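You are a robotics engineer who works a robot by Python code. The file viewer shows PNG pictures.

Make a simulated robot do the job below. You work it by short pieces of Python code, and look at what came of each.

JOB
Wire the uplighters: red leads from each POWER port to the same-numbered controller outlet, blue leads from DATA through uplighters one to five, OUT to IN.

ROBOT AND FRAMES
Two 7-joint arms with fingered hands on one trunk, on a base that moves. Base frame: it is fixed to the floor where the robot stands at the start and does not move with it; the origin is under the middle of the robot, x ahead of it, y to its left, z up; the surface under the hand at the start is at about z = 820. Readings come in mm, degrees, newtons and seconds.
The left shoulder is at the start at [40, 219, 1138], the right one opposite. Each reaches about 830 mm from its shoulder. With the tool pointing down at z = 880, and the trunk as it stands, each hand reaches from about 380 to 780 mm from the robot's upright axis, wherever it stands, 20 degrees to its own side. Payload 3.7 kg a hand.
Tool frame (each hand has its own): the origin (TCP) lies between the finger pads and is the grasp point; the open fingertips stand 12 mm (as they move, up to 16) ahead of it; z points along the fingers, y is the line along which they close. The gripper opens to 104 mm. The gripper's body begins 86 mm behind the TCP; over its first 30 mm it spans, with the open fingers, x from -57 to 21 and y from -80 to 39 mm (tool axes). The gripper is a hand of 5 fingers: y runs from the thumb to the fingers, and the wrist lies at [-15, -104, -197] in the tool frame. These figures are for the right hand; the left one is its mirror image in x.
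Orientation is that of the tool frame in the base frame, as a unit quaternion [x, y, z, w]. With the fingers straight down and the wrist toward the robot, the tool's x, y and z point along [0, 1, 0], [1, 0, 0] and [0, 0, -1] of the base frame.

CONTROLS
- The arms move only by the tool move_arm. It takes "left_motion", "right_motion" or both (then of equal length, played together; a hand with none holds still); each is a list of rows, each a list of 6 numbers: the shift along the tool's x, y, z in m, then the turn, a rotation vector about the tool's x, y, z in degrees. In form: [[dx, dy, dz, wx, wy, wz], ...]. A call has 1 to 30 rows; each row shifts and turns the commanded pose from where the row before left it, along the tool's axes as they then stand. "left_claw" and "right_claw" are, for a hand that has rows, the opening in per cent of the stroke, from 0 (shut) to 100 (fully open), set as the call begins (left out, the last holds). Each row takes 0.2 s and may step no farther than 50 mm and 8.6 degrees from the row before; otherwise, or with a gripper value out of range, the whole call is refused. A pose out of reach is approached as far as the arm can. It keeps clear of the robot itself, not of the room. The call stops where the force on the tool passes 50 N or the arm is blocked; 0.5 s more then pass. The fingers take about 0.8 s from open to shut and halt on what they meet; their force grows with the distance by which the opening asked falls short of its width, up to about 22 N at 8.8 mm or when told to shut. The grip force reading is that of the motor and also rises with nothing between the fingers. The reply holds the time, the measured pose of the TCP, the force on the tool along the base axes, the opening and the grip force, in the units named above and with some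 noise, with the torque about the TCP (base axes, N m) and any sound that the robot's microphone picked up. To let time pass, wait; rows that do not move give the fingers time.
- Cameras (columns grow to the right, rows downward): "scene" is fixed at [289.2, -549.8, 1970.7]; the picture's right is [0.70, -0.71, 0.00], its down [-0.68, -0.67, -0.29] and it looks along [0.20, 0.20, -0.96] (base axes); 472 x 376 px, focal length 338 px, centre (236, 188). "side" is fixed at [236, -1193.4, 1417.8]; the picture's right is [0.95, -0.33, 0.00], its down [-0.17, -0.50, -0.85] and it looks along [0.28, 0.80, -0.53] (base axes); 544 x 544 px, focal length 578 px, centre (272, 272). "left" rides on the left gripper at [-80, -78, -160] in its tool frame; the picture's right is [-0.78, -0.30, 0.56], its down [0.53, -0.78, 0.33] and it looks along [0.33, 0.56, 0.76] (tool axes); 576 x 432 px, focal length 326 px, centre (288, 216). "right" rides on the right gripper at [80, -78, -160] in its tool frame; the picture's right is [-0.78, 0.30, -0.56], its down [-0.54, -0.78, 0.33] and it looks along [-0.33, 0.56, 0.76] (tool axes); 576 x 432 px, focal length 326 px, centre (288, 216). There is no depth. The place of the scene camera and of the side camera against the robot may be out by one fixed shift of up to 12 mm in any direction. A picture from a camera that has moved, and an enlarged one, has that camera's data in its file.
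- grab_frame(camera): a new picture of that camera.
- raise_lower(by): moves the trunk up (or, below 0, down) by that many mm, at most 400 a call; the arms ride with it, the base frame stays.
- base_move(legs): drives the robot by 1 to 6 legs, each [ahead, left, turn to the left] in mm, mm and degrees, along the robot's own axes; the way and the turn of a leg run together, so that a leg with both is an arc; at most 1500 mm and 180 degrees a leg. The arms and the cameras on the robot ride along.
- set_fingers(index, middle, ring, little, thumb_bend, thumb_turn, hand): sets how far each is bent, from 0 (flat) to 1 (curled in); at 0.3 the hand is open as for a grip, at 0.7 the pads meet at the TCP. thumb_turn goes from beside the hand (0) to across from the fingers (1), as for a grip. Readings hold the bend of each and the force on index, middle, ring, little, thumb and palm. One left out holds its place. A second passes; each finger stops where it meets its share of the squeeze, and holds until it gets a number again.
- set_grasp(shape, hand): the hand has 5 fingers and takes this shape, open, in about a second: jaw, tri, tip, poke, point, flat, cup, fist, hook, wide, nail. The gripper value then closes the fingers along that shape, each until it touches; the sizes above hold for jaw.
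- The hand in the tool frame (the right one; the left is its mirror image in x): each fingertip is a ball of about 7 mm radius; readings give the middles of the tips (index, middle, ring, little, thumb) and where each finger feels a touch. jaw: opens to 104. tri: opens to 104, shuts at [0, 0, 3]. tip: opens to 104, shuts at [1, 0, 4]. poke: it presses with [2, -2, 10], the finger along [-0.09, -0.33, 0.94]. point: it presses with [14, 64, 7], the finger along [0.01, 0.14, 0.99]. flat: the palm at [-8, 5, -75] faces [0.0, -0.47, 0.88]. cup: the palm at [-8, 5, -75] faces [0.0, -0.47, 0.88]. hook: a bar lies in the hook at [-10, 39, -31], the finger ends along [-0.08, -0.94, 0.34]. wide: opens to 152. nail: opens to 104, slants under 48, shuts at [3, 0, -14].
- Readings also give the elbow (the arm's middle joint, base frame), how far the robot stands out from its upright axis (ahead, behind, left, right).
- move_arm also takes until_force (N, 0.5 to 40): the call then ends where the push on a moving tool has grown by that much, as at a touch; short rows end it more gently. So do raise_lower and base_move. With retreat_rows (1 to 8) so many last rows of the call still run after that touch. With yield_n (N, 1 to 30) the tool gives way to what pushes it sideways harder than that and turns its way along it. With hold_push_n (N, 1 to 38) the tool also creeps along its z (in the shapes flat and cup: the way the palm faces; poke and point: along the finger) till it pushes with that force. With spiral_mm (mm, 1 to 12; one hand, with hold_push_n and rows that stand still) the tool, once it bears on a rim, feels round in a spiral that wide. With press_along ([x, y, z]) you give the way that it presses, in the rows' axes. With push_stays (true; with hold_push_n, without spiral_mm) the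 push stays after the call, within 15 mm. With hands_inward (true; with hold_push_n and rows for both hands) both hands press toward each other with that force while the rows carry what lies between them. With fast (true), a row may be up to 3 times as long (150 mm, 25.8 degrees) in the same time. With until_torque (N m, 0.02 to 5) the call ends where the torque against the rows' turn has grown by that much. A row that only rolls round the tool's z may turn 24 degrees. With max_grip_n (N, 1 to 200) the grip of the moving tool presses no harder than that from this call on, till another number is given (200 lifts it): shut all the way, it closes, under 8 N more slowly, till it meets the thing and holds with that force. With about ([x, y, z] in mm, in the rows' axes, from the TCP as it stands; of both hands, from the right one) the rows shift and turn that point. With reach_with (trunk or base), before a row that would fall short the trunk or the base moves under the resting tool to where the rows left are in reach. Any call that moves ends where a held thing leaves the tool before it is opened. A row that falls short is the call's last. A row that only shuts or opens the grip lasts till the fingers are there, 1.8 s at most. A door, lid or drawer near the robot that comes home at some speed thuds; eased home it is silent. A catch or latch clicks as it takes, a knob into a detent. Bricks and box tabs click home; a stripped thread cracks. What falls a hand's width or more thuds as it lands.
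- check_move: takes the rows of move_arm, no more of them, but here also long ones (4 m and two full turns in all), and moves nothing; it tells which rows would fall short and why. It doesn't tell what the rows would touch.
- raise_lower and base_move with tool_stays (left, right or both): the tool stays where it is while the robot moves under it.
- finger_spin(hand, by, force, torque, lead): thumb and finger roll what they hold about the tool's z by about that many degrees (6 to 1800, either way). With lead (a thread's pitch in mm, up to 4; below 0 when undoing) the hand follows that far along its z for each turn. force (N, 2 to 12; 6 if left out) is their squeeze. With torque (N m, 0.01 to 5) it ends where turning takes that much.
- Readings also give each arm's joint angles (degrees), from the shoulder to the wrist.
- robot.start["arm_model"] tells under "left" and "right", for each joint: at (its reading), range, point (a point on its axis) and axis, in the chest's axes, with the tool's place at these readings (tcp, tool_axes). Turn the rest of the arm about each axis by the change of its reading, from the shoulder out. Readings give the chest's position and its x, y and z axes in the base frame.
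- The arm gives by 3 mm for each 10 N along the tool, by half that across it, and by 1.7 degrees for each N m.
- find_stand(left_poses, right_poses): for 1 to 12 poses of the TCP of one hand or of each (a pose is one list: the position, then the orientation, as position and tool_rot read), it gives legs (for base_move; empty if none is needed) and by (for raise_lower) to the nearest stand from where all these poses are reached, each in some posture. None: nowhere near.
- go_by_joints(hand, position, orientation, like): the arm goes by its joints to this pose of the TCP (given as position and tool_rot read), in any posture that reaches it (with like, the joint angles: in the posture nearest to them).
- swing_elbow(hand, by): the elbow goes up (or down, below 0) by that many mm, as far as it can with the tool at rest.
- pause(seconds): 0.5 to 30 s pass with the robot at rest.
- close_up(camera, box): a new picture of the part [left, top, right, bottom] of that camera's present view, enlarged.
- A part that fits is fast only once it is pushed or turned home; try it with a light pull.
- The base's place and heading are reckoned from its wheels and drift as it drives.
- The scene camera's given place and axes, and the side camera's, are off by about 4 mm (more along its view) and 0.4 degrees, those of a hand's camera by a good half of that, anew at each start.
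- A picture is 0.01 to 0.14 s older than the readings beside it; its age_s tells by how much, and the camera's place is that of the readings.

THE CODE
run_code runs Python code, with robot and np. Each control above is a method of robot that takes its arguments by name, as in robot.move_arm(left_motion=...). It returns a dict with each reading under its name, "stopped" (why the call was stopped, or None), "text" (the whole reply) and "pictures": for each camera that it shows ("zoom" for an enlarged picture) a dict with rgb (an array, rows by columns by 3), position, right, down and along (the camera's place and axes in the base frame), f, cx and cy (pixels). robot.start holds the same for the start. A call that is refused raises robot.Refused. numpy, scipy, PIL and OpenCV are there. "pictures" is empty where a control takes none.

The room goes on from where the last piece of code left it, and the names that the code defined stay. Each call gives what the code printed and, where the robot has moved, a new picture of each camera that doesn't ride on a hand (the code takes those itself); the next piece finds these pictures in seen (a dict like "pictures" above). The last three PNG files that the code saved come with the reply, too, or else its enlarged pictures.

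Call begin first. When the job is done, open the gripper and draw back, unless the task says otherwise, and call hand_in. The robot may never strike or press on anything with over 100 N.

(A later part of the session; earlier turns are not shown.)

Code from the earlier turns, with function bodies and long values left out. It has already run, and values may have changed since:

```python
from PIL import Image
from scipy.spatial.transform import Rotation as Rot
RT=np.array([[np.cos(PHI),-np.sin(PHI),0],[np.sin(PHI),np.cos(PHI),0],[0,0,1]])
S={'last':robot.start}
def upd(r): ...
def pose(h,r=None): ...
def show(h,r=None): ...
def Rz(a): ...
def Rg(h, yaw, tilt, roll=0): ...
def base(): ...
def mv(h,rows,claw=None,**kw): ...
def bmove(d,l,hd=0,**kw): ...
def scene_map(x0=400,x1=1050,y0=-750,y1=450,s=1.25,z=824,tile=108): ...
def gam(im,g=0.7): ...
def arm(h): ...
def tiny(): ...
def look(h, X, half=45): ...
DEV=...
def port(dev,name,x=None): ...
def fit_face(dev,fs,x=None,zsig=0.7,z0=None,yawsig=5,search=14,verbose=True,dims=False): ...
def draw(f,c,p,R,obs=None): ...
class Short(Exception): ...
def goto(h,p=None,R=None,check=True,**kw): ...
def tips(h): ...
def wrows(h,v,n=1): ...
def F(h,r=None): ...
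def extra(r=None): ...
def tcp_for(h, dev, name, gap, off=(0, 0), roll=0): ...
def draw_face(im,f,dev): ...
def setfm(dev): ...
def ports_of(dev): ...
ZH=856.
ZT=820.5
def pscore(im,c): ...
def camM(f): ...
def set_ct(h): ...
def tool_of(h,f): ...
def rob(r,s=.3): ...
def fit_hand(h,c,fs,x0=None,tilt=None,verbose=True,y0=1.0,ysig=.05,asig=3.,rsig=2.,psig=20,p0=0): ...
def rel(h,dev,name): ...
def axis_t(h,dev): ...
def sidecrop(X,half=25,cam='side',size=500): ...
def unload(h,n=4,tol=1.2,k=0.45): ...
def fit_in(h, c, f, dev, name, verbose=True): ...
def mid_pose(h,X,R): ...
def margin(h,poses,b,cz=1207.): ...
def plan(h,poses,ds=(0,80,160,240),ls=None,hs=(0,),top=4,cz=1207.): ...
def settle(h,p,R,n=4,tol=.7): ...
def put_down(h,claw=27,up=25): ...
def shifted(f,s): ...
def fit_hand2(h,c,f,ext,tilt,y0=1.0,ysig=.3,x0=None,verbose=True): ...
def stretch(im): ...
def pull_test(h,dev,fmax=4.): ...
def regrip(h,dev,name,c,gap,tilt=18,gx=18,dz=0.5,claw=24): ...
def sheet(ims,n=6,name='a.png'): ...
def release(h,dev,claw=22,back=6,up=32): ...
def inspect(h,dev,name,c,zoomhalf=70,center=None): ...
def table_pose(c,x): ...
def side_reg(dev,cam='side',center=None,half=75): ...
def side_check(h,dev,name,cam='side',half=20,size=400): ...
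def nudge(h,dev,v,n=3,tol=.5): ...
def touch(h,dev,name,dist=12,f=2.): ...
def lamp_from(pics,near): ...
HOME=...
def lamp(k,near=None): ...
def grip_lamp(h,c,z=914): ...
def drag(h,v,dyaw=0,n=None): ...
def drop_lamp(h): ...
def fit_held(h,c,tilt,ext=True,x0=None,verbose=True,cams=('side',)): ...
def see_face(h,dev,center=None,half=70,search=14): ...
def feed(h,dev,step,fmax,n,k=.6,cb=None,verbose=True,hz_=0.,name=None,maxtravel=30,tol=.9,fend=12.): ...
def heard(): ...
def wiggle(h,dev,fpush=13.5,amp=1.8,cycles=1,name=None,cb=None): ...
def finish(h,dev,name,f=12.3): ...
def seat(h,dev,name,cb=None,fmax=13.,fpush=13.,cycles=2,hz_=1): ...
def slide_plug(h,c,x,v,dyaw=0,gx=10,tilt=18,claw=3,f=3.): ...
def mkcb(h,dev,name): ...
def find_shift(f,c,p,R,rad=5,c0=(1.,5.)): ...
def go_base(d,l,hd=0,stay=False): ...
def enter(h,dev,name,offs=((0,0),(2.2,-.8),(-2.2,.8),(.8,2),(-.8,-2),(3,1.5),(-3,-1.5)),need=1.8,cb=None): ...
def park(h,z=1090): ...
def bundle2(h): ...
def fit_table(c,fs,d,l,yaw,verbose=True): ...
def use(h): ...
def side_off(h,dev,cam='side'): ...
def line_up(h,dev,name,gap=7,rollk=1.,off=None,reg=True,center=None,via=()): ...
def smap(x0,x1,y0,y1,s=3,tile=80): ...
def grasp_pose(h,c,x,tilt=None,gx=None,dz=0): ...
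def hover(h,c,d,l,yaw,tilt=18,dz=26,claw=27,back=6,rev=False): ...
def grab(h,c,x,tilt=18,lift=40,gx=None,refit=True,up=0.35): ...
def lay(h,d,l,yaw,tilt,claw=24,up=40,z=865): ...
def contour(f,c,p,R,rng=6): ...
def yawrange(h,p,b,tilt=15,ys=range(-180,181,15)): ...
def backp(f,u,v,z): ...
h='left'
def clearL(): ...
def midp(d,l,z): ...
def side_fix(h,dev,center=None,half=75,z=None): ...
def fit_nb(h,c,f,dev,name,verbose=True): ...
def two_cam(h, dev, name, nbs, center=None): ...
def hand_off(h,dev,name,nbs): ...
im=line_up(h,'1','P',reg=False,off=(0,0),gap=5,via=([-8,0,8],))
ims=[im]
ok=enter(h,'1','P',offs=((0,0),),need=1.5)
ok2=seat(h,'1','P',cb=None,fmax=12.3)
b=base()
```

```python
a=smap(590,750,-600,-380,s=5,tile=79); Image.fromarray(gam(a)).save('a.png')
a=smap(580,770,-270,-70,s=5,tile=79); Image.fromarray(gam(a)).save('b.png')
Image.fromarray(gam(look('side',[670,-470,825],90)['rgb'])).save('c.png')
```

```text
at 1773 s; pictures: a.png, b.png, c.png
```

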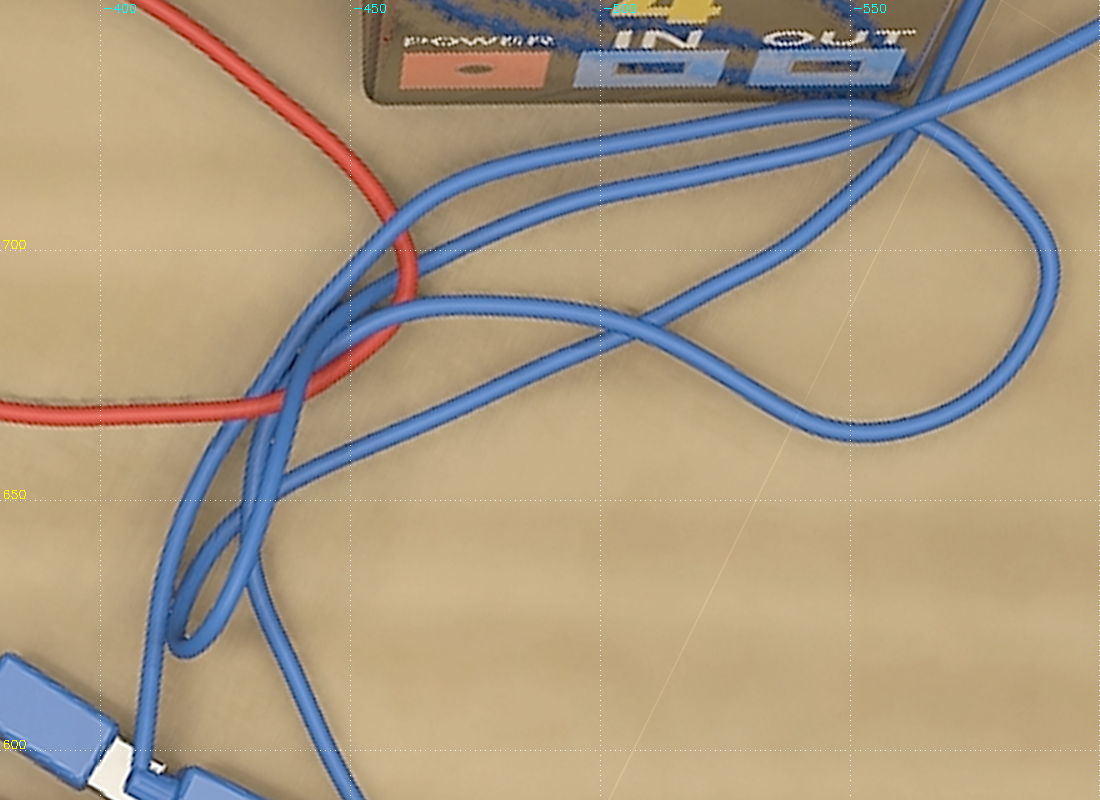

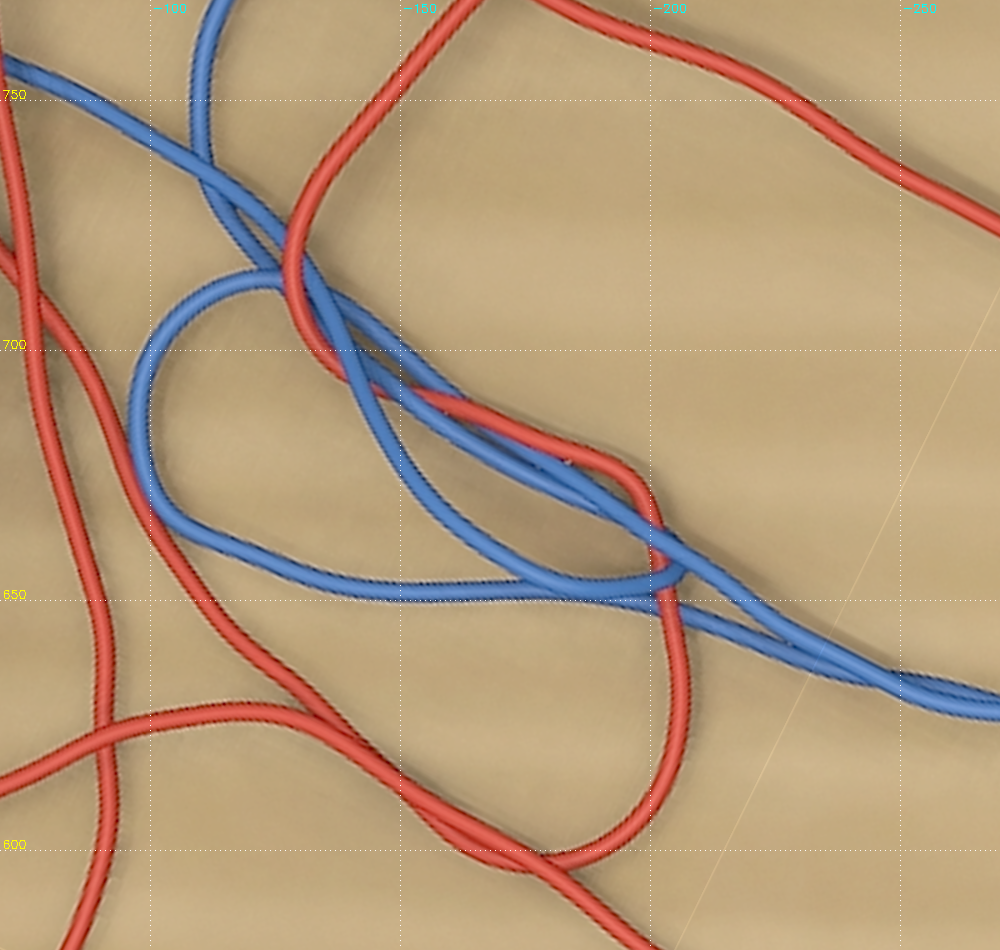

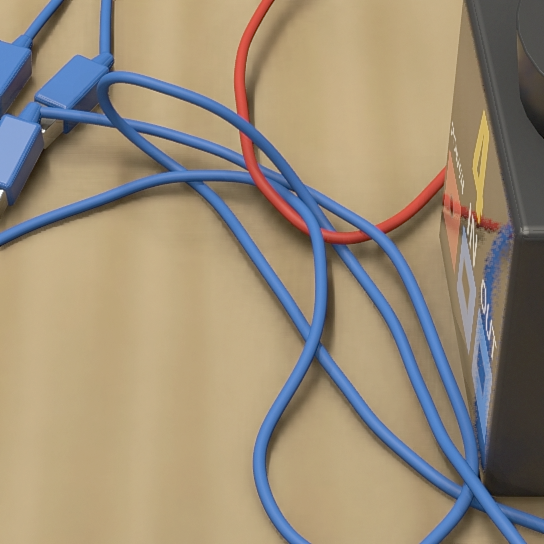

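```python
h='right'
for b in [(130,-130,0),(130,-200,0),(100,-150,0),(160,-100,0)]:
    print(b,[int(m) for m in margin(h,[(np.array([521,-272,830.]),Rg(h,-33,15)),(np.array([560,-330,920.]),Rg(h,-10,15)),(np.array([620,-480,880.]),Rg(h,0,15)),(np.array([708,-481,860.]),Rg(h,0,15))],b)])
print(HOME)
```

```text
(130, -130, 0) [19, 19, 24, 32]
(130, -200, 0) [18, 20, 21, 28]
(100, -150, 0) [18, 19, 25, 33]
(160, -100, 0) [19, 17, 23, 31]
{'1': array([913.8, 122.9,  -0.1]), '2': array([696.8,   8.3,  -0.9]), '3': array([ 912.8, -247.4,   -0.2]), '4': array([ 771. , -349.3,   -0.2]), '5': array([ 900.2, -385.2,   -7.1])}
at 1773 s; pictures: none, as the robot has not moved
```

```python
bmove(130,-130,0)
h='right'
goto(h,[540,-400,1020],Rg(h,0,10))
x,im=hover(h,'r',527-3.5,-266-7.5,-33,tilt=15,claw=23)
Image.fromarray(gam(im)).save('a.png'); tiny(); arm(h)
```

```text
base [ 130.  -129.9   -0.2] None
Traceback (most recent call last):
  File "code176", line 4, in <module>
    x,im=hover(h,'r',527-3.5,-266-7.5,-33,tilt=15,claw=23)
         ~~~~~^^^^^^^^^^^^^^^^^^^^^^^^^^^^^^^^^^^^^^^^^^^^
  File "code106", line 10, in hover
    if z0>p[2]+25 or np.linalg.norm(pose(h)[0]-p)>40: goto(h,[p[0],p[1],max(p[2]+20,min(z0,p[2]+150))],R,claw=claw)
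                                                      ~~~~^^^^^^^^^^^^^^^^^^^^^^^^^^^^^^^^^^^^^^^^^^^^^^^^^^^^^^^^^
  File "code20", line 18, in goto
    if not ok: raise Short(t[:700])
               ^^^^^^^^^^^^^^^^^^^^
Short: right hand would fall short: row 2, 3, 4, 5 (row 2: joint 1, 2 at its end (1 is at the shoulder); short by 8.0 mm and 2.0 degrees; another posture of the arm reaches the last pose; with reach_with the robot looks for a place from which the rows are in reach)
right fingertips at the last pose, as now bent (base frame): [[383.0, -435.0, 1003.0], [388.0, -403.0, 1050.0], [381.0, -387.0, 1053.0], [373.0, -375.0, 1057.0], [417.0, -408.0, 1004.0]]
at 1780 s; pictures: scene, side
```

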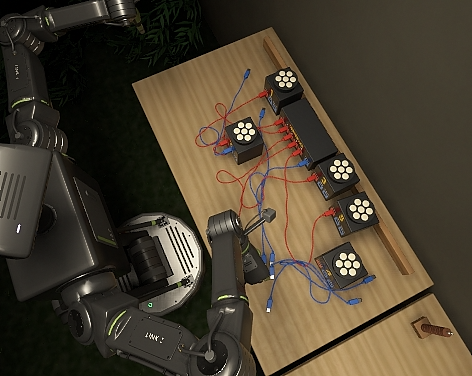

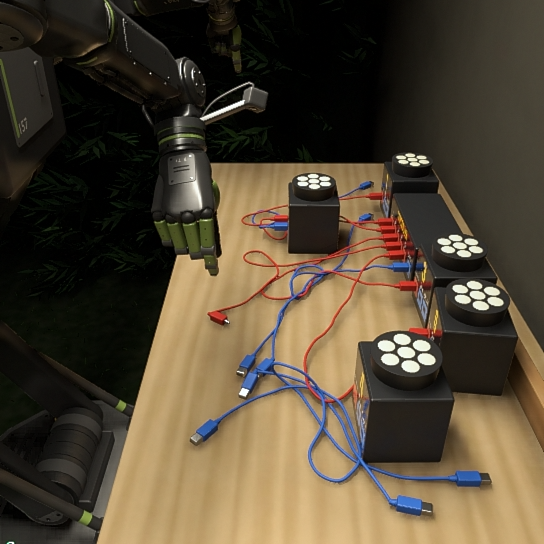

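```python
arm(h)
goto(h,[540,-380,915],Rg(h,0,15),claw=23); arm(h)
try:
    goto(h,[520,-272,890],Rg(h,-33,15))
except Short as e:
    print(e); r=upd(robot.swing_elbow(hand=h,by=-80)); arm(h); goto(h,[520,-272,890],Rg(h,-33,15))
x,im=hover(h,'r',527-3.5,-266-7.5,-33,tilt=15,claw=23)
Image.fromarray(gam(im)).save('a.png'); tiny(); arm(h)
```

```text
right q [-50.9 143.   44.9 123.6 -92.5  92.  -12.3] elbow [ 382.1 -529.9 1359.4] chest [ 131.7 -129.2 1204.6]
Traceback (most recent call last):
  File "code177", line 2, in <module>
    goto(h,[540,-380,915],Rg(h,0,15),claw=23); arm(h)
    ~~~~^^^^^^^^^^^^^^^^^^^^^^^^^^^^^^^^^^^^^
  File "code20", line 18, in goto
    if not ok: raise Short(t[:700])
               ^^^^^^^^^^^^^^^^^^^^
Short: right hand would fall short: row 3 (row 3: joint 1, 2 at its end (1 is at the shoulder); short by 24.0 mm and 1.0 degrees; another posture of the arm reaches the last pose; with reach_with the robot looks for a place from which the rows are in reach)
right fingertips at the last pose, as now bent (base frame): [[381.0, -556.0, 910.0], [368.0, -526.0, 957.0], [353.0, -517.0, 961.0], [340.0, -512.0, 965.0], [394.0, -515.0, 911.0]]
at 1780 s; pictures: scene, side
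```

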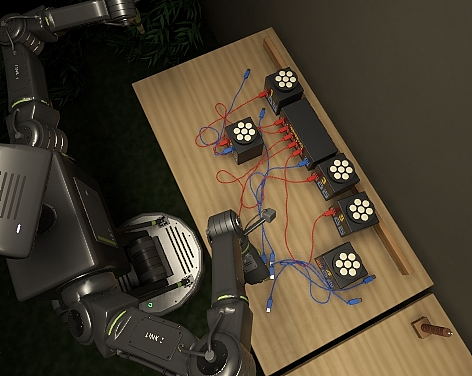

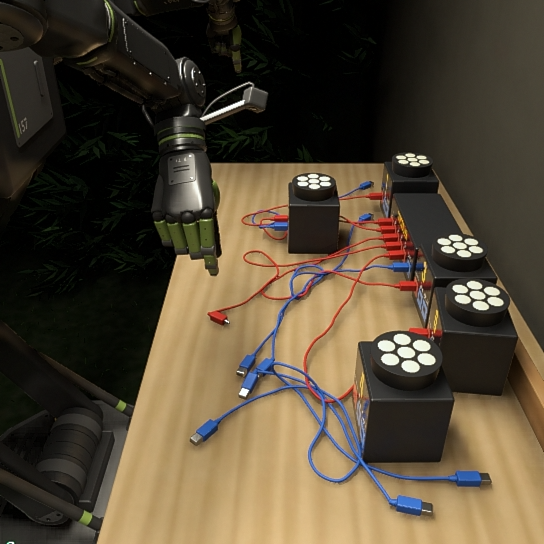

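```python
def rejoint(h,p,R,like=(88,36,-110,108,-135,85,-20)):
    r=upd(robot.go_by_joints(hand=h,position=list(map(float,RT@np.array(p,float))),orientation=list(map(float,Rot.from_matrix(RT@R).as_quat())),like=list(map(float,like)))); arm(h); print(r['stopped'],extra())
goto(h,[540,-480,1100],Rg(h,10,10)); arm(h)
rejoint(h,[560,-450,1080],Rg(h,20,10))
tiny()
```

```text
right q [-33.  124.9  40.5 124.5 -97.3  95.7 -41.7] elbow [ 285.  -603.  1355.9] chest [ 130.7 -128.4 1202.3]
right q [ 116.2   61.2 -105.9  125.3 -110.   106.5  -49.4] elbow [ 319.6 -618.3 1273.7] chest [ 130.8 -128.7 1202.1]
None []
at 1787 s; pictures: scene, side, t.png
```

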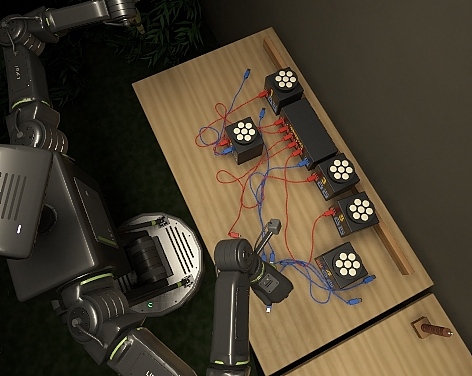

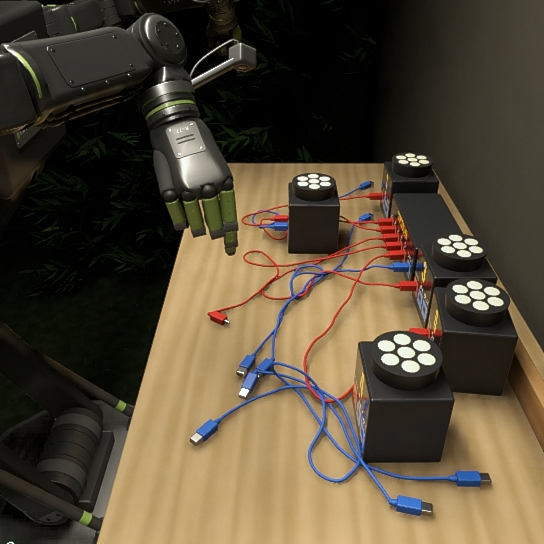

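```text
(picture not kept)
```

```python
goto(h,[615,-460,895],Rg(h,0,15),claw=23)
iA=look(h,[675,-447,828],45)['rgb']; gF4=look(h,[726,-510,856],80)
goto(h,[630,-400,895],Rg(h,-50,15))
iB=look(h,[675,-447,828],45)['rgb']
Image.fromarray(gam(np.hstack([iA,iB]))).save('b.png')
goto(h,[520,-272,890],Rg(h,-33,15))
x,im=hover(h,'r',527-3.5,-266-7.5,-33,tilt=15,claw=23)
Image.fromarray(gam(im)).save('a.png'); tiny(); arm(h)
```

```text
goto short right [ 3.1 -0.5  0.1] 0.4 []
plug r [526.3, -269.4, -34.9, 0.1] n 142 mad 0.33
right q [  89.5   11.1 -120.9   97.6  -87.6   98.4   34.6] elbow [ 482.4 -395.4 1194.7] chest [ 132.3 -126.3 1208.7]
at 1796 s; pictures: scene, side, b.png, a.png, t.png
```

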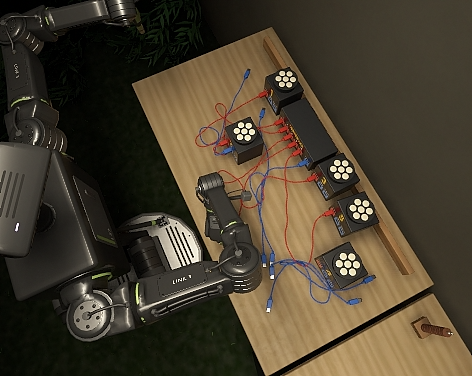

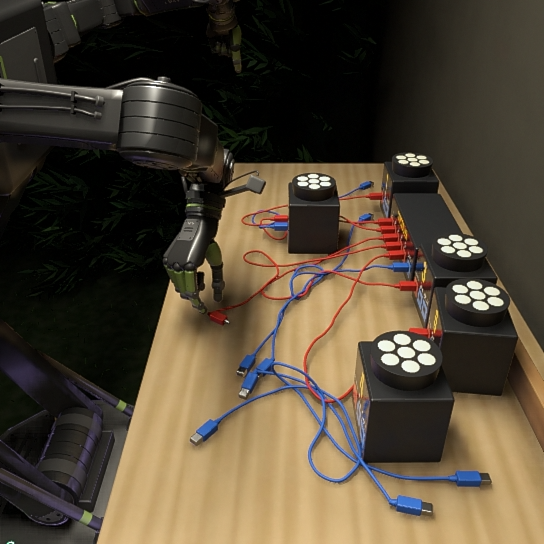

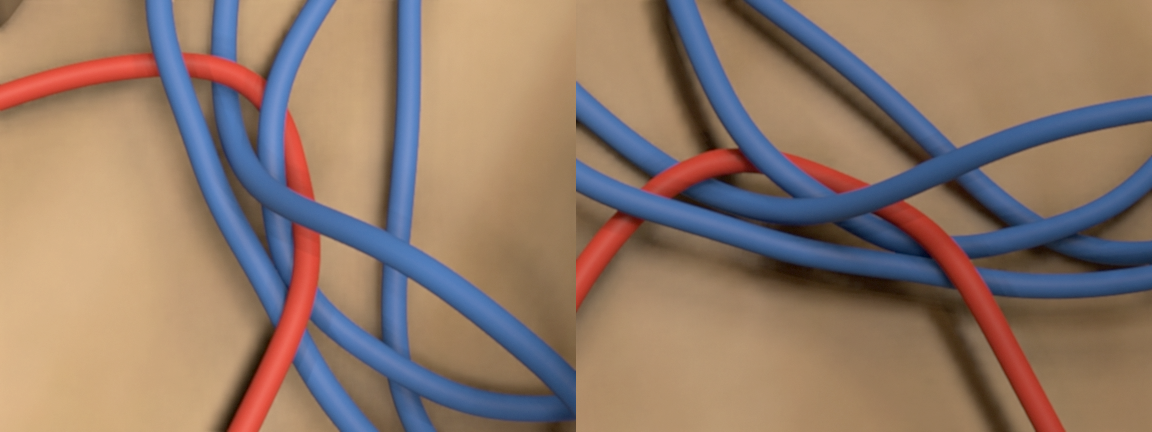

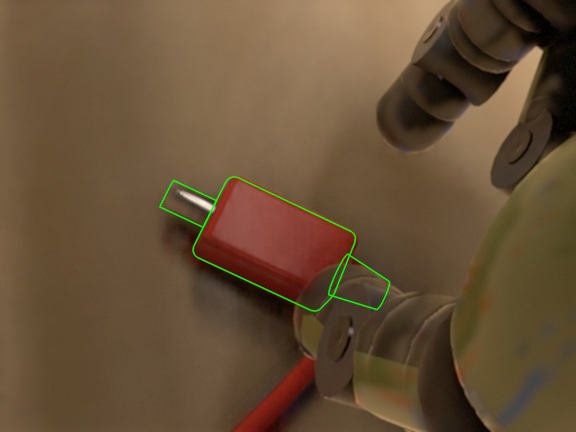

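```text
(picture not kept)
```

```python
i0=grab(h,'r',x,tilt=15,lift=60,gx=16.5)
for p,y in [([600,-310,915],-20),([660,-400,905],0),([640,-490,885],20)]:
    r=goto(h,p,Rg(h,y,15),step=15,astep=6,until_force=4)
DEV['4']=np.array([728,-511,856,0.5])
gA=look(h,DEV['4'][:3],70); DEV['4']=fit_face('4',[gA],zsig=1,z0=ZH,search=14)
goto(h,[635,-478,872],Rg(h,0,15),step=10,astep=6,until_force=4)
gB=look(h,port('4','P')+[0,-15,0],60); x1=fit_face('4',[gB],zsig=.3,z0=ZH,search=6)
goto(h,[675,-478,880],Rg(h,0,15),step=10,astep=6,until_force=4)
i1=fit_held(h,'r',15)
Image.fromarray(gam(i1)).save('a.png'); Image.fromarray(gam(np.hstack([draw_face(g['rgb'].copy(),g,'4') for g in (gA,gB)]))).save('b.png')
Image.fromarray(gam(side_reg('4',half=60))).save('c.png')
```

```text
plug r [526.0, -269.2, -36.8, 0.1] n 146 mad 0.28
F [-0.5 -0.1  0.2] mid [ 523.8 -268.8  829.4] err [ 0.1 -1.3]
width 8.4 8.4 grip 22.3 22.2 
goto short right [1.2 2.7 0.7] 0.3 []
face 4 [728.16, -509.01, 856.15, 0.64] n 80 mad 0.07
face 4 [728.24, -508.68, 856.0, 0.63] n 75 mad 0.1
held [15.8, 2.4, -1.5, 5.6, 8.8, 3.5, 3.3, -0.2] n 300 mad 0.22
reg side 4 [1.6 1.4] n 70 mad 0.45
at 1827 s; pictures: scene, side, a.png, b.png, c.png
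```

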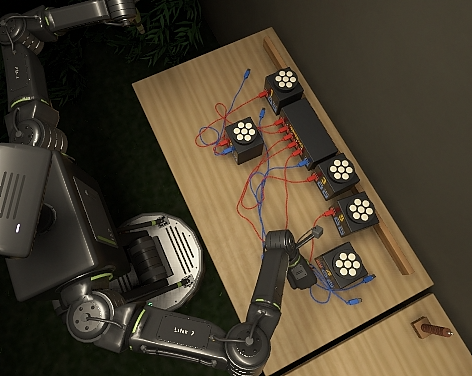

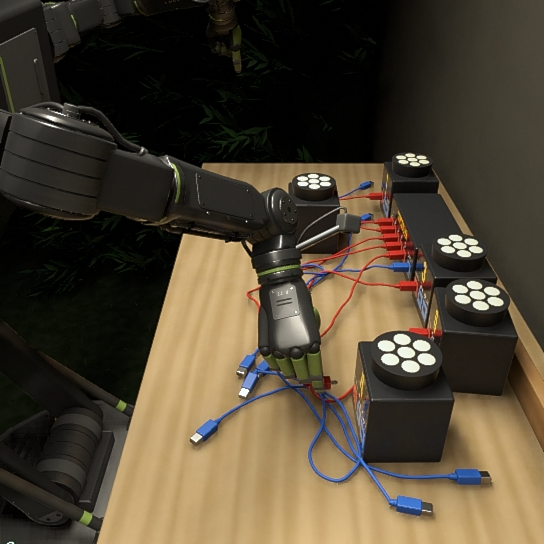

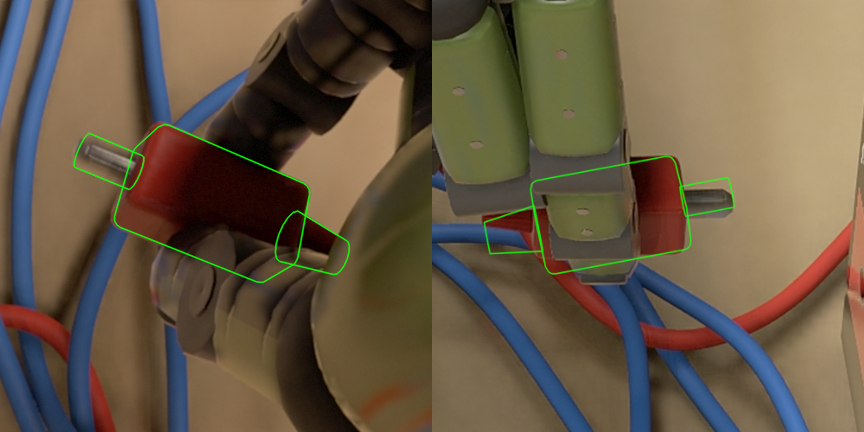

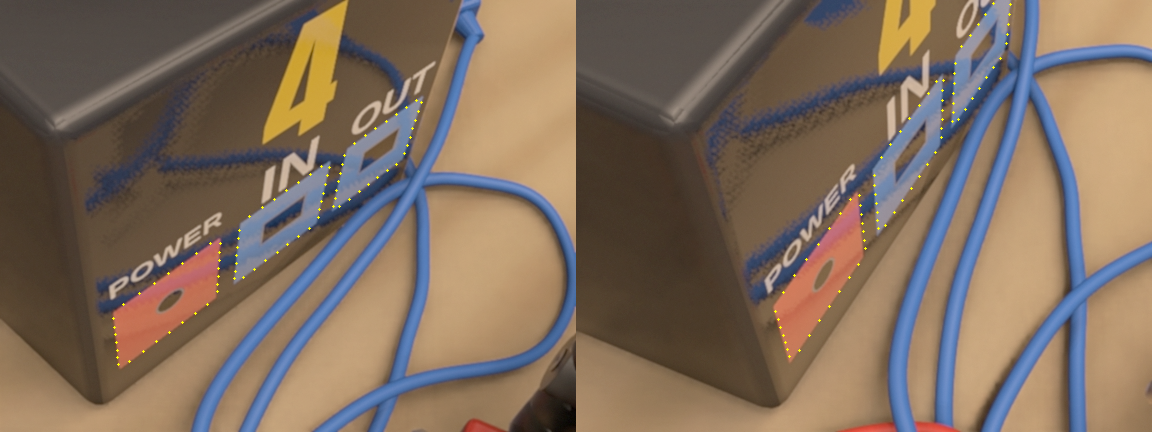

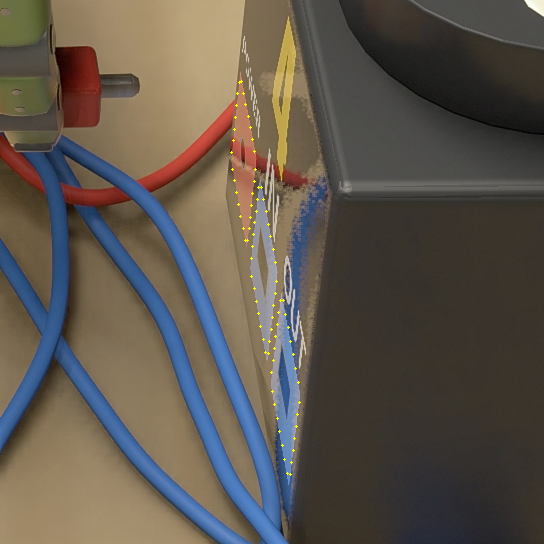

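```python
goto(h,[682,-500,878],Rg(h,0,15),step=10,astep=6,until_force=4)
goto(h,[682,-530,872],Rg(h,0,15),step=10,astep=6,until_force=4)
i1=fit_held(h,'r',15,x0=[16,1,-1.5,2,0,0])
Image.fromarray(gam(i1)).save('a.png'); tiny(); show(h)
```

```text
goto short right [ 1.3 -0.3  3.1] 0.3 []
goto short right [-1.3 -1.3 -2.6] 0.4 []
held [16.0, 2.5, -1.5, 1.7, 0.9, 4.0, 3.4, 2.5] n 277 mad 0.15
right t 1829.9 p [ 680.7 -531.3  869.4] F [-0.3 -0.1 -0.8] w 8.4 g 22.0 ff [20.8, 0.0, 0.1, 0.0, 21.0, 0.0] stop None
at 1830 s; pictures: scene, side, a.png, t.png
```

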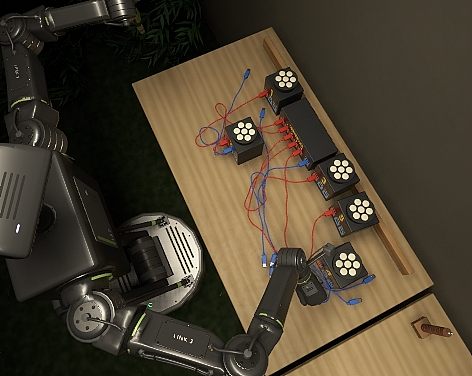

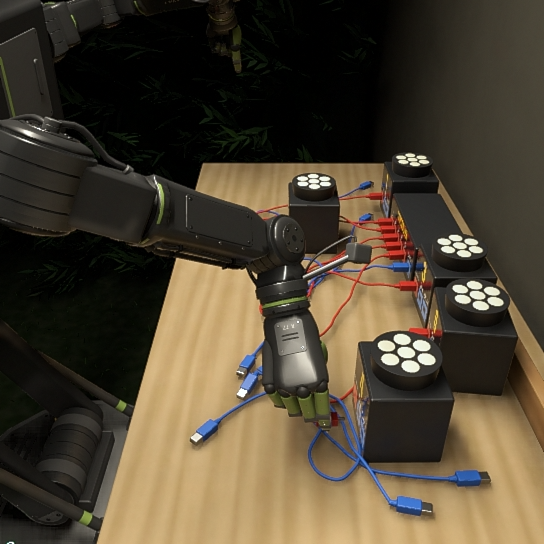

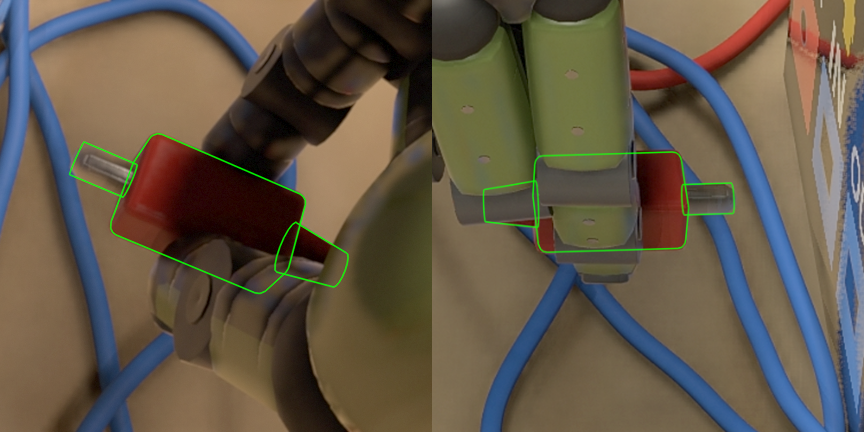

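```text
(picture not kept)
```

```python
DEV['4']=np.array([728.2,-508.8,856.0,0.63])
im=line_up(h,'4','P',reg=False,gap=5,via=([-10,0,10],))
ims=[im]
ok=enter(h,'4','P',offs=((0,0),),need=1.5); print(ok)
ims.append(side_check(h,'4','P',size=432)); Image.fromarray(np.hstack(ims)).save('a.png'); tiny()
```

```text
side asks [-0.4 -0.9]
settle [-0.   0.2  0.2] rel [-5.  -0.2 -0.8] F [-0.6 -1.1 -0.1]
try (0, 0) end [ 2.7  0.7 -0.7 -4.   0.1  0. ] max 2.7
True
at 1842 s; pictures: scene, side, a.png, t.png
```

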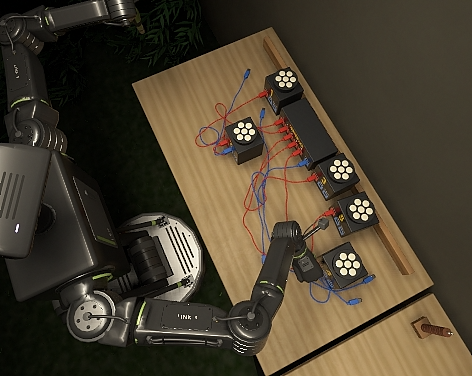

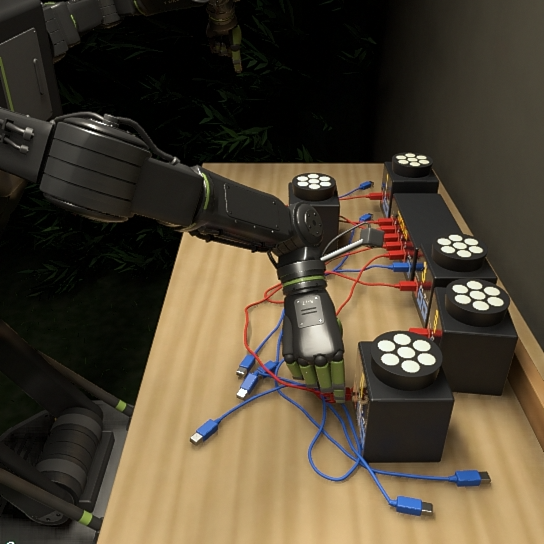

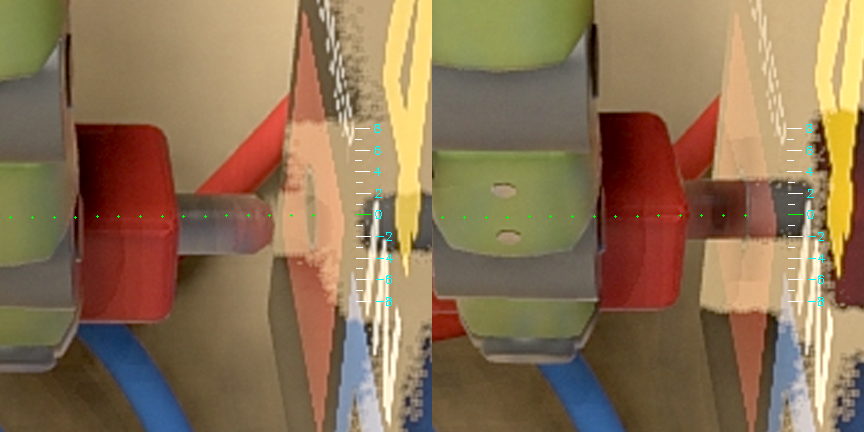

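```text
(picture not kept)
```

```python
def seat2(h,dev,name,fmax=12.3,fpush=12.6,travel=12):
    l=feed(h,dev,1.3,fmax,24,hz_=1,name=name,verbose=False,maxtravel=travel,fend=11.5); print('feed',len(l),'snap',S['snap']); print(l[::2]); print(l[-1])
    if S['snap']: return True
    if wiggle(h,dev,fpush,amp=1.6,name=name,cycles=1): finish(h,dev,name,f=11.5); return True
    return False
ok2=seat2(h,'4','P'); print('seated',ok2); show(h)
Image.fromarray(side_check(h,'4','P',size=432)).save('b.png'); tiny()
```

```text
feed 10 snap True
[[  5.2   0.1  -0.8  -5.4  -0.    0.8]
 [  5.4   1.4   0.1  -8.7   0.5   0.7]
 [  6.3   1.7   0.2 -10.6   0.8   1. ]
 [  8.9   1.6  -1.4  -8.3   1.2  -0.2]
 [  9.9   1.4  -0.1 -10.9   0.7   0.1]]
[ 11.2   2.8  -0.9 -12.    1.    0.3]
seated True
right t 1851.6 p [ 713.3 -474.6  860.4] F [-12.9   1.6   0. ] w 7.3 g 22.2 ff [20.3, 0.0, 0.0, 0.0, 21.0, 0.0] stop None
at 1852 s; pictures: scene, side, b.png, t.png
```

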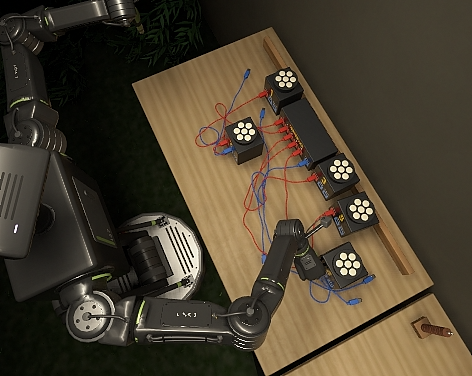

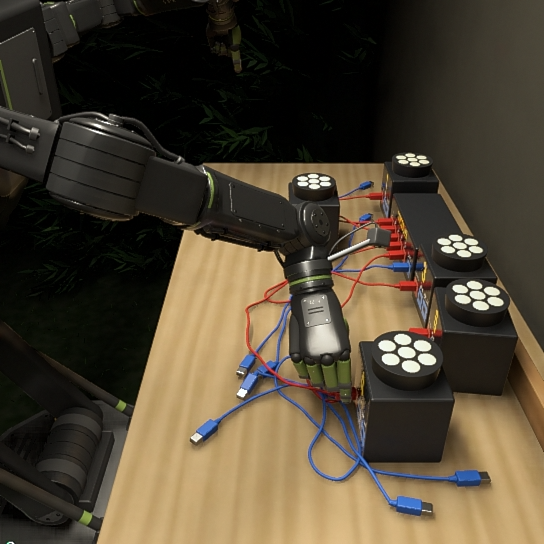

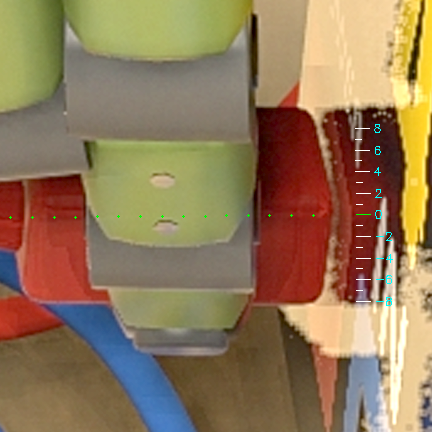

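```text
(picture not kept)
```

```python
release(h,'4',claw=22,back=10)
goto(h,[660,-480,1005],step=15,until_force=5)
def clearR():
    b=base(); p=pose('right')[0]
    if p[2]<995: goto('right',[p[0],p[1],1000])
    goto('right',np.array([b[0],b[1],0])+Rz(b[2])@[360,-500,1060],Rg('right',b[2]+25,8)); arm('right')
clearR()
Image.fromarray(gam(scene_map())).save('a.png'); tiny()
```

```text
goto short right [-1.1  0.3 -3.1] 0.1 []
right q [ 125.4  100.2 -111.8  125.8 -124.9   96.1  -91.5] elbow [ 140.8 -665.5 1182.1] chest [ 130.6 -128.7 1208.5]
at 1868 s; pictures: scene, side, a.png, t.png
```

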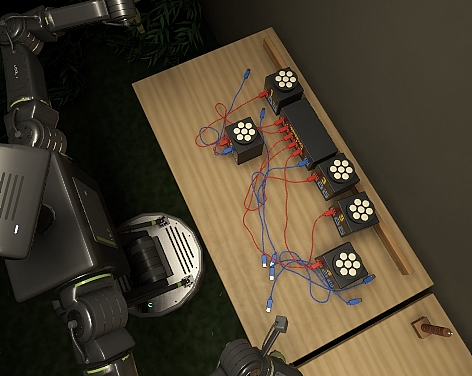

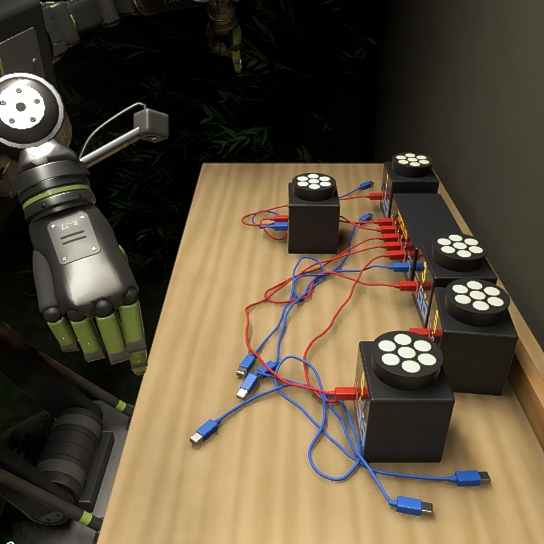

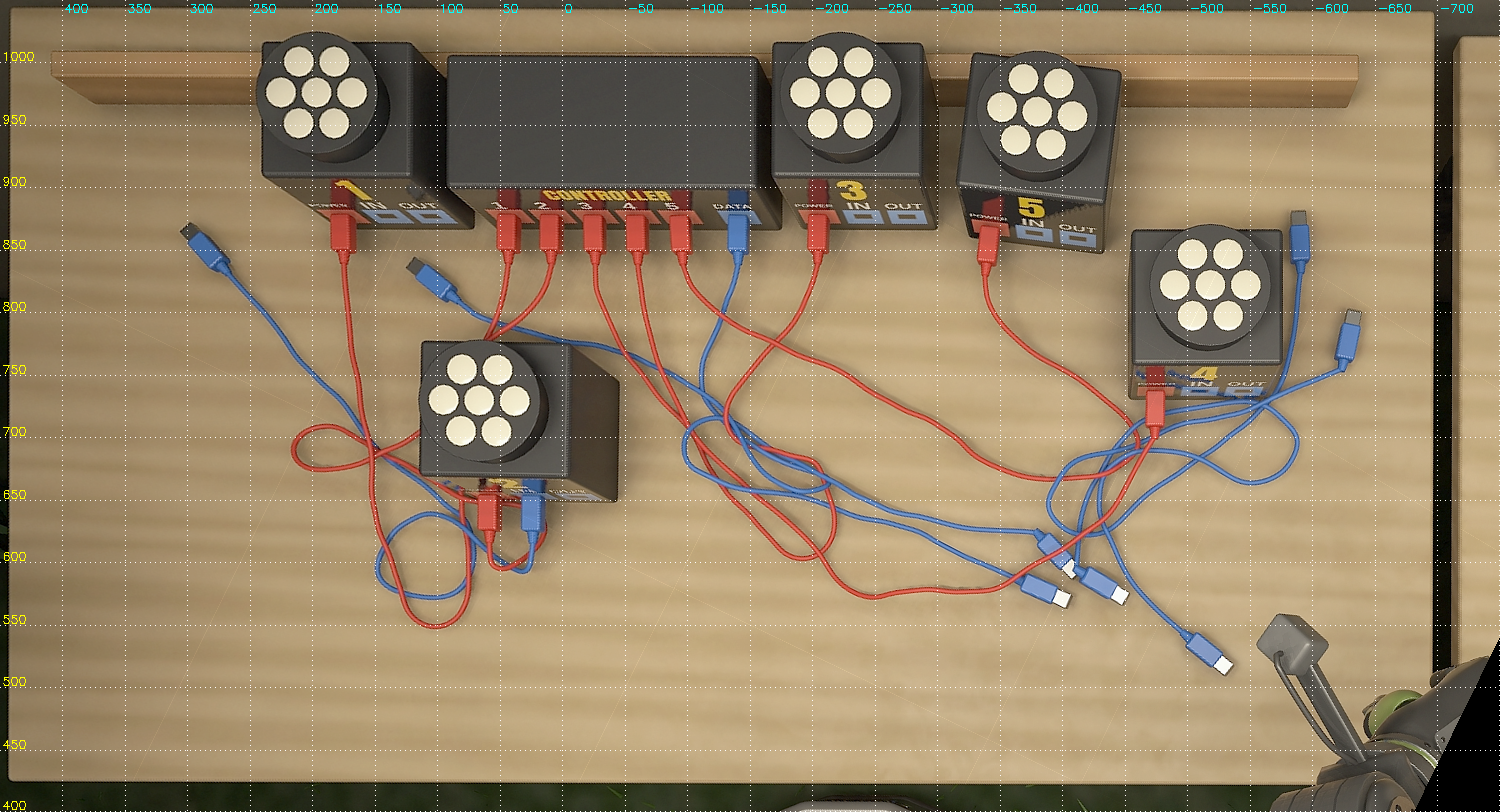

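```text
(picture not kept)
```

```python
bmove(213,-130,0)
h='left'; use(h); S['rev']=False
goto(h,[740,220,1010],Rg(h,10,12),claw=24)
goto(h,[790,125,990],Rg(h,20,12))
goto(h,[800,112,872],Rg(h,20,12),step=10,until_force=4)
f=look(h,[819,99,828],55); xb,(pp,RR)=fit_table('b',[f],819,99,48)
R=Rg(h,34,12); c0=np.array([xb[0],xb[1],ZT+7.3])-Rz(xb[2])[:,0]*3.5; p=c0-R@[0,0,3.6]
r=goto(h,p+[0,0,24],R,step=6,until_force=3); print(r['stopped'],settle(h,p+[0,0,18],R,n=1,tol=1))
f2=look(h,[819,99,828],55); xb2,(p2,R2)=fit_table('b',[f2],*xb[:3])
Image.fromarray(gam(np.hstack([draw(f,'b',pp,RR),draw(f2,'b',p2,R2)]))).save('a.png'); Image.fromarray(gam(look('side',[810,80,890],100)['rgb'])).save('b.png'); tiny()
```

```text
base [ 212.2 -132.4   -0.2] None
goto short left [-2.6 -2.7 -1.3] 0.2 []
goto short left [ 2.9  2.4 -1.5] 0.1 []
plug b [819.8, 97.8, 51.5, 0.0] n 131 mad 0.1
goto short left [-2.9 -1.1 -0.1] 0.2 []
None [ 0.1  0.4 -0.1]
plug b [818.8, 96.0, 53.1, -0.0] n 127 mad 0.14
at 1883 s; pictures: scene, side, a.png, b.png, t.png
```

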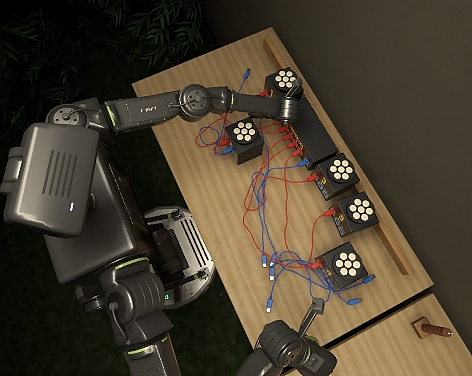

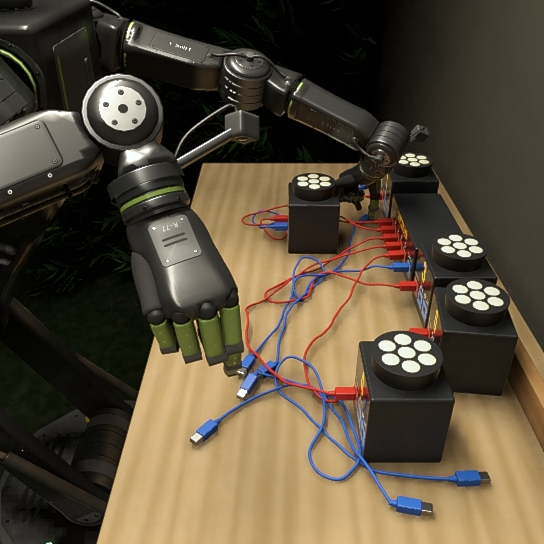

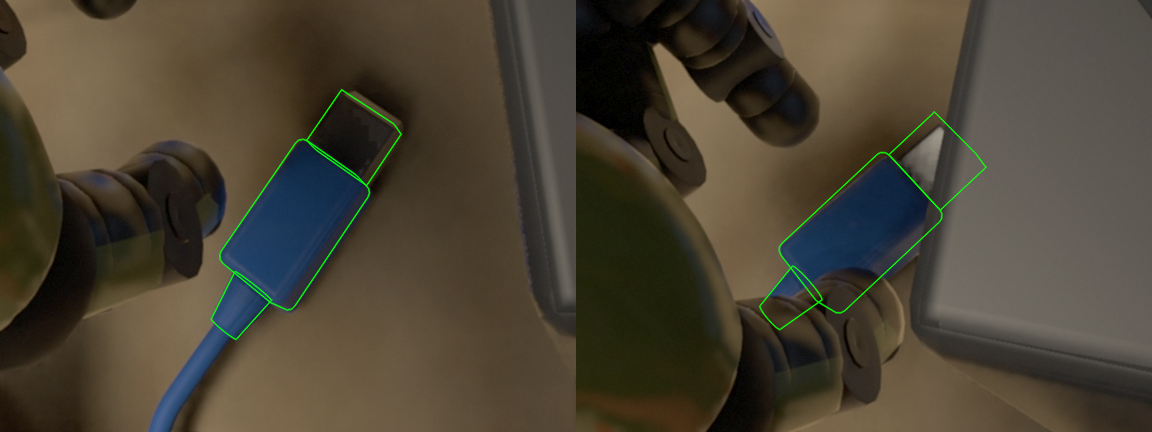

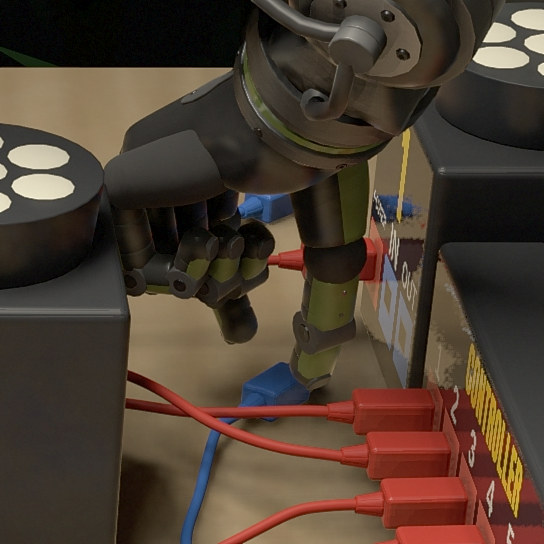

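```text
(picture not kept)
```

```python
mv(h,wrows(h,[-0.8,-1.4,0]))
r=mv(h,wrows(h,[0,0,-22],22),until_force=2.5); mv(h,[[0]*6]*2); mid=pose(h)[0]+pose(h)[1]@[0,0,3.6]; print(mid,F(h),S['last'].get(h+'_touch'))
if mid[2]<ZT+12:
    mv(h,wrows(h,[0,0,0.4+0.35*F(h)[2]])+[[0]*6]*2); r=mv(h,[[0]*6]*10,claw=0); show(h)
    mv(h,wrows(h,[0,3,25],5),until_force=5); show(h)
    goto(h,[815,105,878],Rg(h,0,12),step=6,astep=4,until_force=4); show(h)
    i1=fit_held(h,'b',12,x0=[15,2,-1.5,0,0,0]); Image.fromarray(gam(i1)).save('a.png')
tiny()
```

```text
[817.4  94.9 829.5] [ 0.5 -0.2  1.7] [None, None, None, None, [5.7, -22.1, 11.3]]
left t 1892.8 p [815.5  94.5 833. ] F [ 1.1 -0.5 -0.1] w 11.1 g 21.9 ff [18.7, 0.0, 0.1, 0.0, 18.8, 0.1] stop None
left t 1894.2 p [815.9  97.3 859.2] F [ 0.4  0.4 -0.6] w 11.1 g 22.1 ff [18.8, 0.0, 0.0, 0.1, 19.0, 0.0] stop None
left t 1897.2 p [815.6 105.6 877.5] F [ 0.1 -1.2 -1.1] w 11.0 g 22.1 ff [19.2, 0.0, 0.0, 0.0, 19.9, 0.0] stop None
held [15.9, 1.1, -1.5, 6.1, -1.7, -1.9, 1.0, 4.3] n 243 mad 0.15
at 1897 s; pictures: scene, side, a.png, t.png
```

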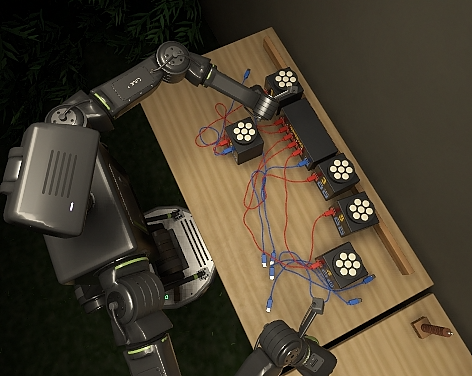

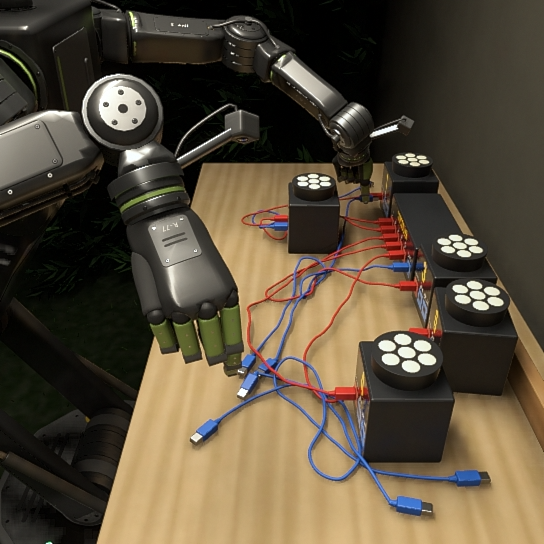

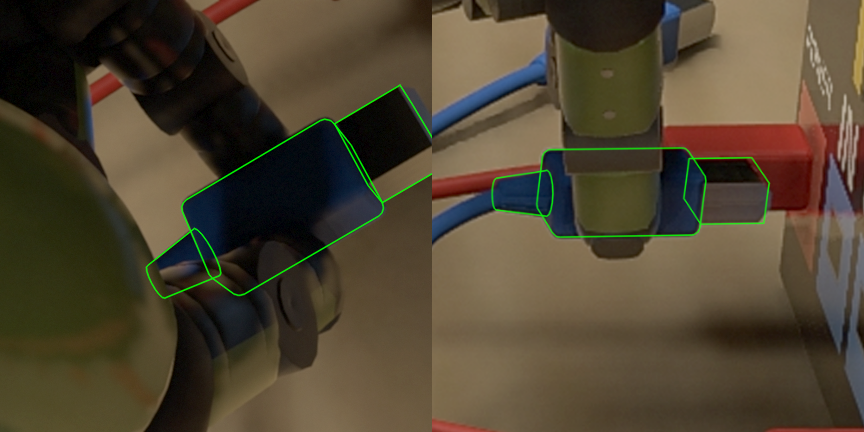

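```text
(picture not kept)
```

```python
goto(h,[820,120,880],Rg(h,-6,13.7),step=6,until_force=4)
i3=two_cam(h,'1','IN',[('P','r')])
im=line_up(h,'1','IN',reg=False,off=(0,0),gap=5,via=([-2,0,12],))
eh,t,i2=hand_off(h,'1','IN',[('P','r')])
Image.fromarray(np.hstack([im,gam(i2)])).save('a.png'); tiny(); show(h)
```

```text
nb 1 P gap,l,yaw [-1.1, -0.6, 0.5] n 106 mad 0.2
reg side 1 [-0.5  4.5] n 34 mad 0.48
two_cam [ 1.3 -0.8  0.5] [864.5 123.1 854.5   0.2]
nb 1 P gap,l,yaw [-0.3, -0.3, 0.6] n 106 mad 0.18
reg side 1 [0.9 4.3] n 35 mad 0.44
two_cam [-0.  -0.3  0.1] [864.4 122.7 854.6   0.2]
settle [-0.  -1.3 -0.4] rel [-5.  -1.1 -0.6] F [-0.7 -0.4  0. ]
nb 1 P gap,l,yaw [1.3, 1.3, 0.3] n 95 mad 0.17
hand cam asks dl+0.50 dz = 2.4 rel [-4.7 -0.9 -0.3]
left t 1904.1 p [830.7 120.1 859.2] F [-0.7 -0.4  0. ] w 10.6 g 21.6 ff [18.8, 0.0, 0.0, 0.0, 19.2, 0.1] stop None
at 1904 s; pictures: scene, side, a.png, t.png
```

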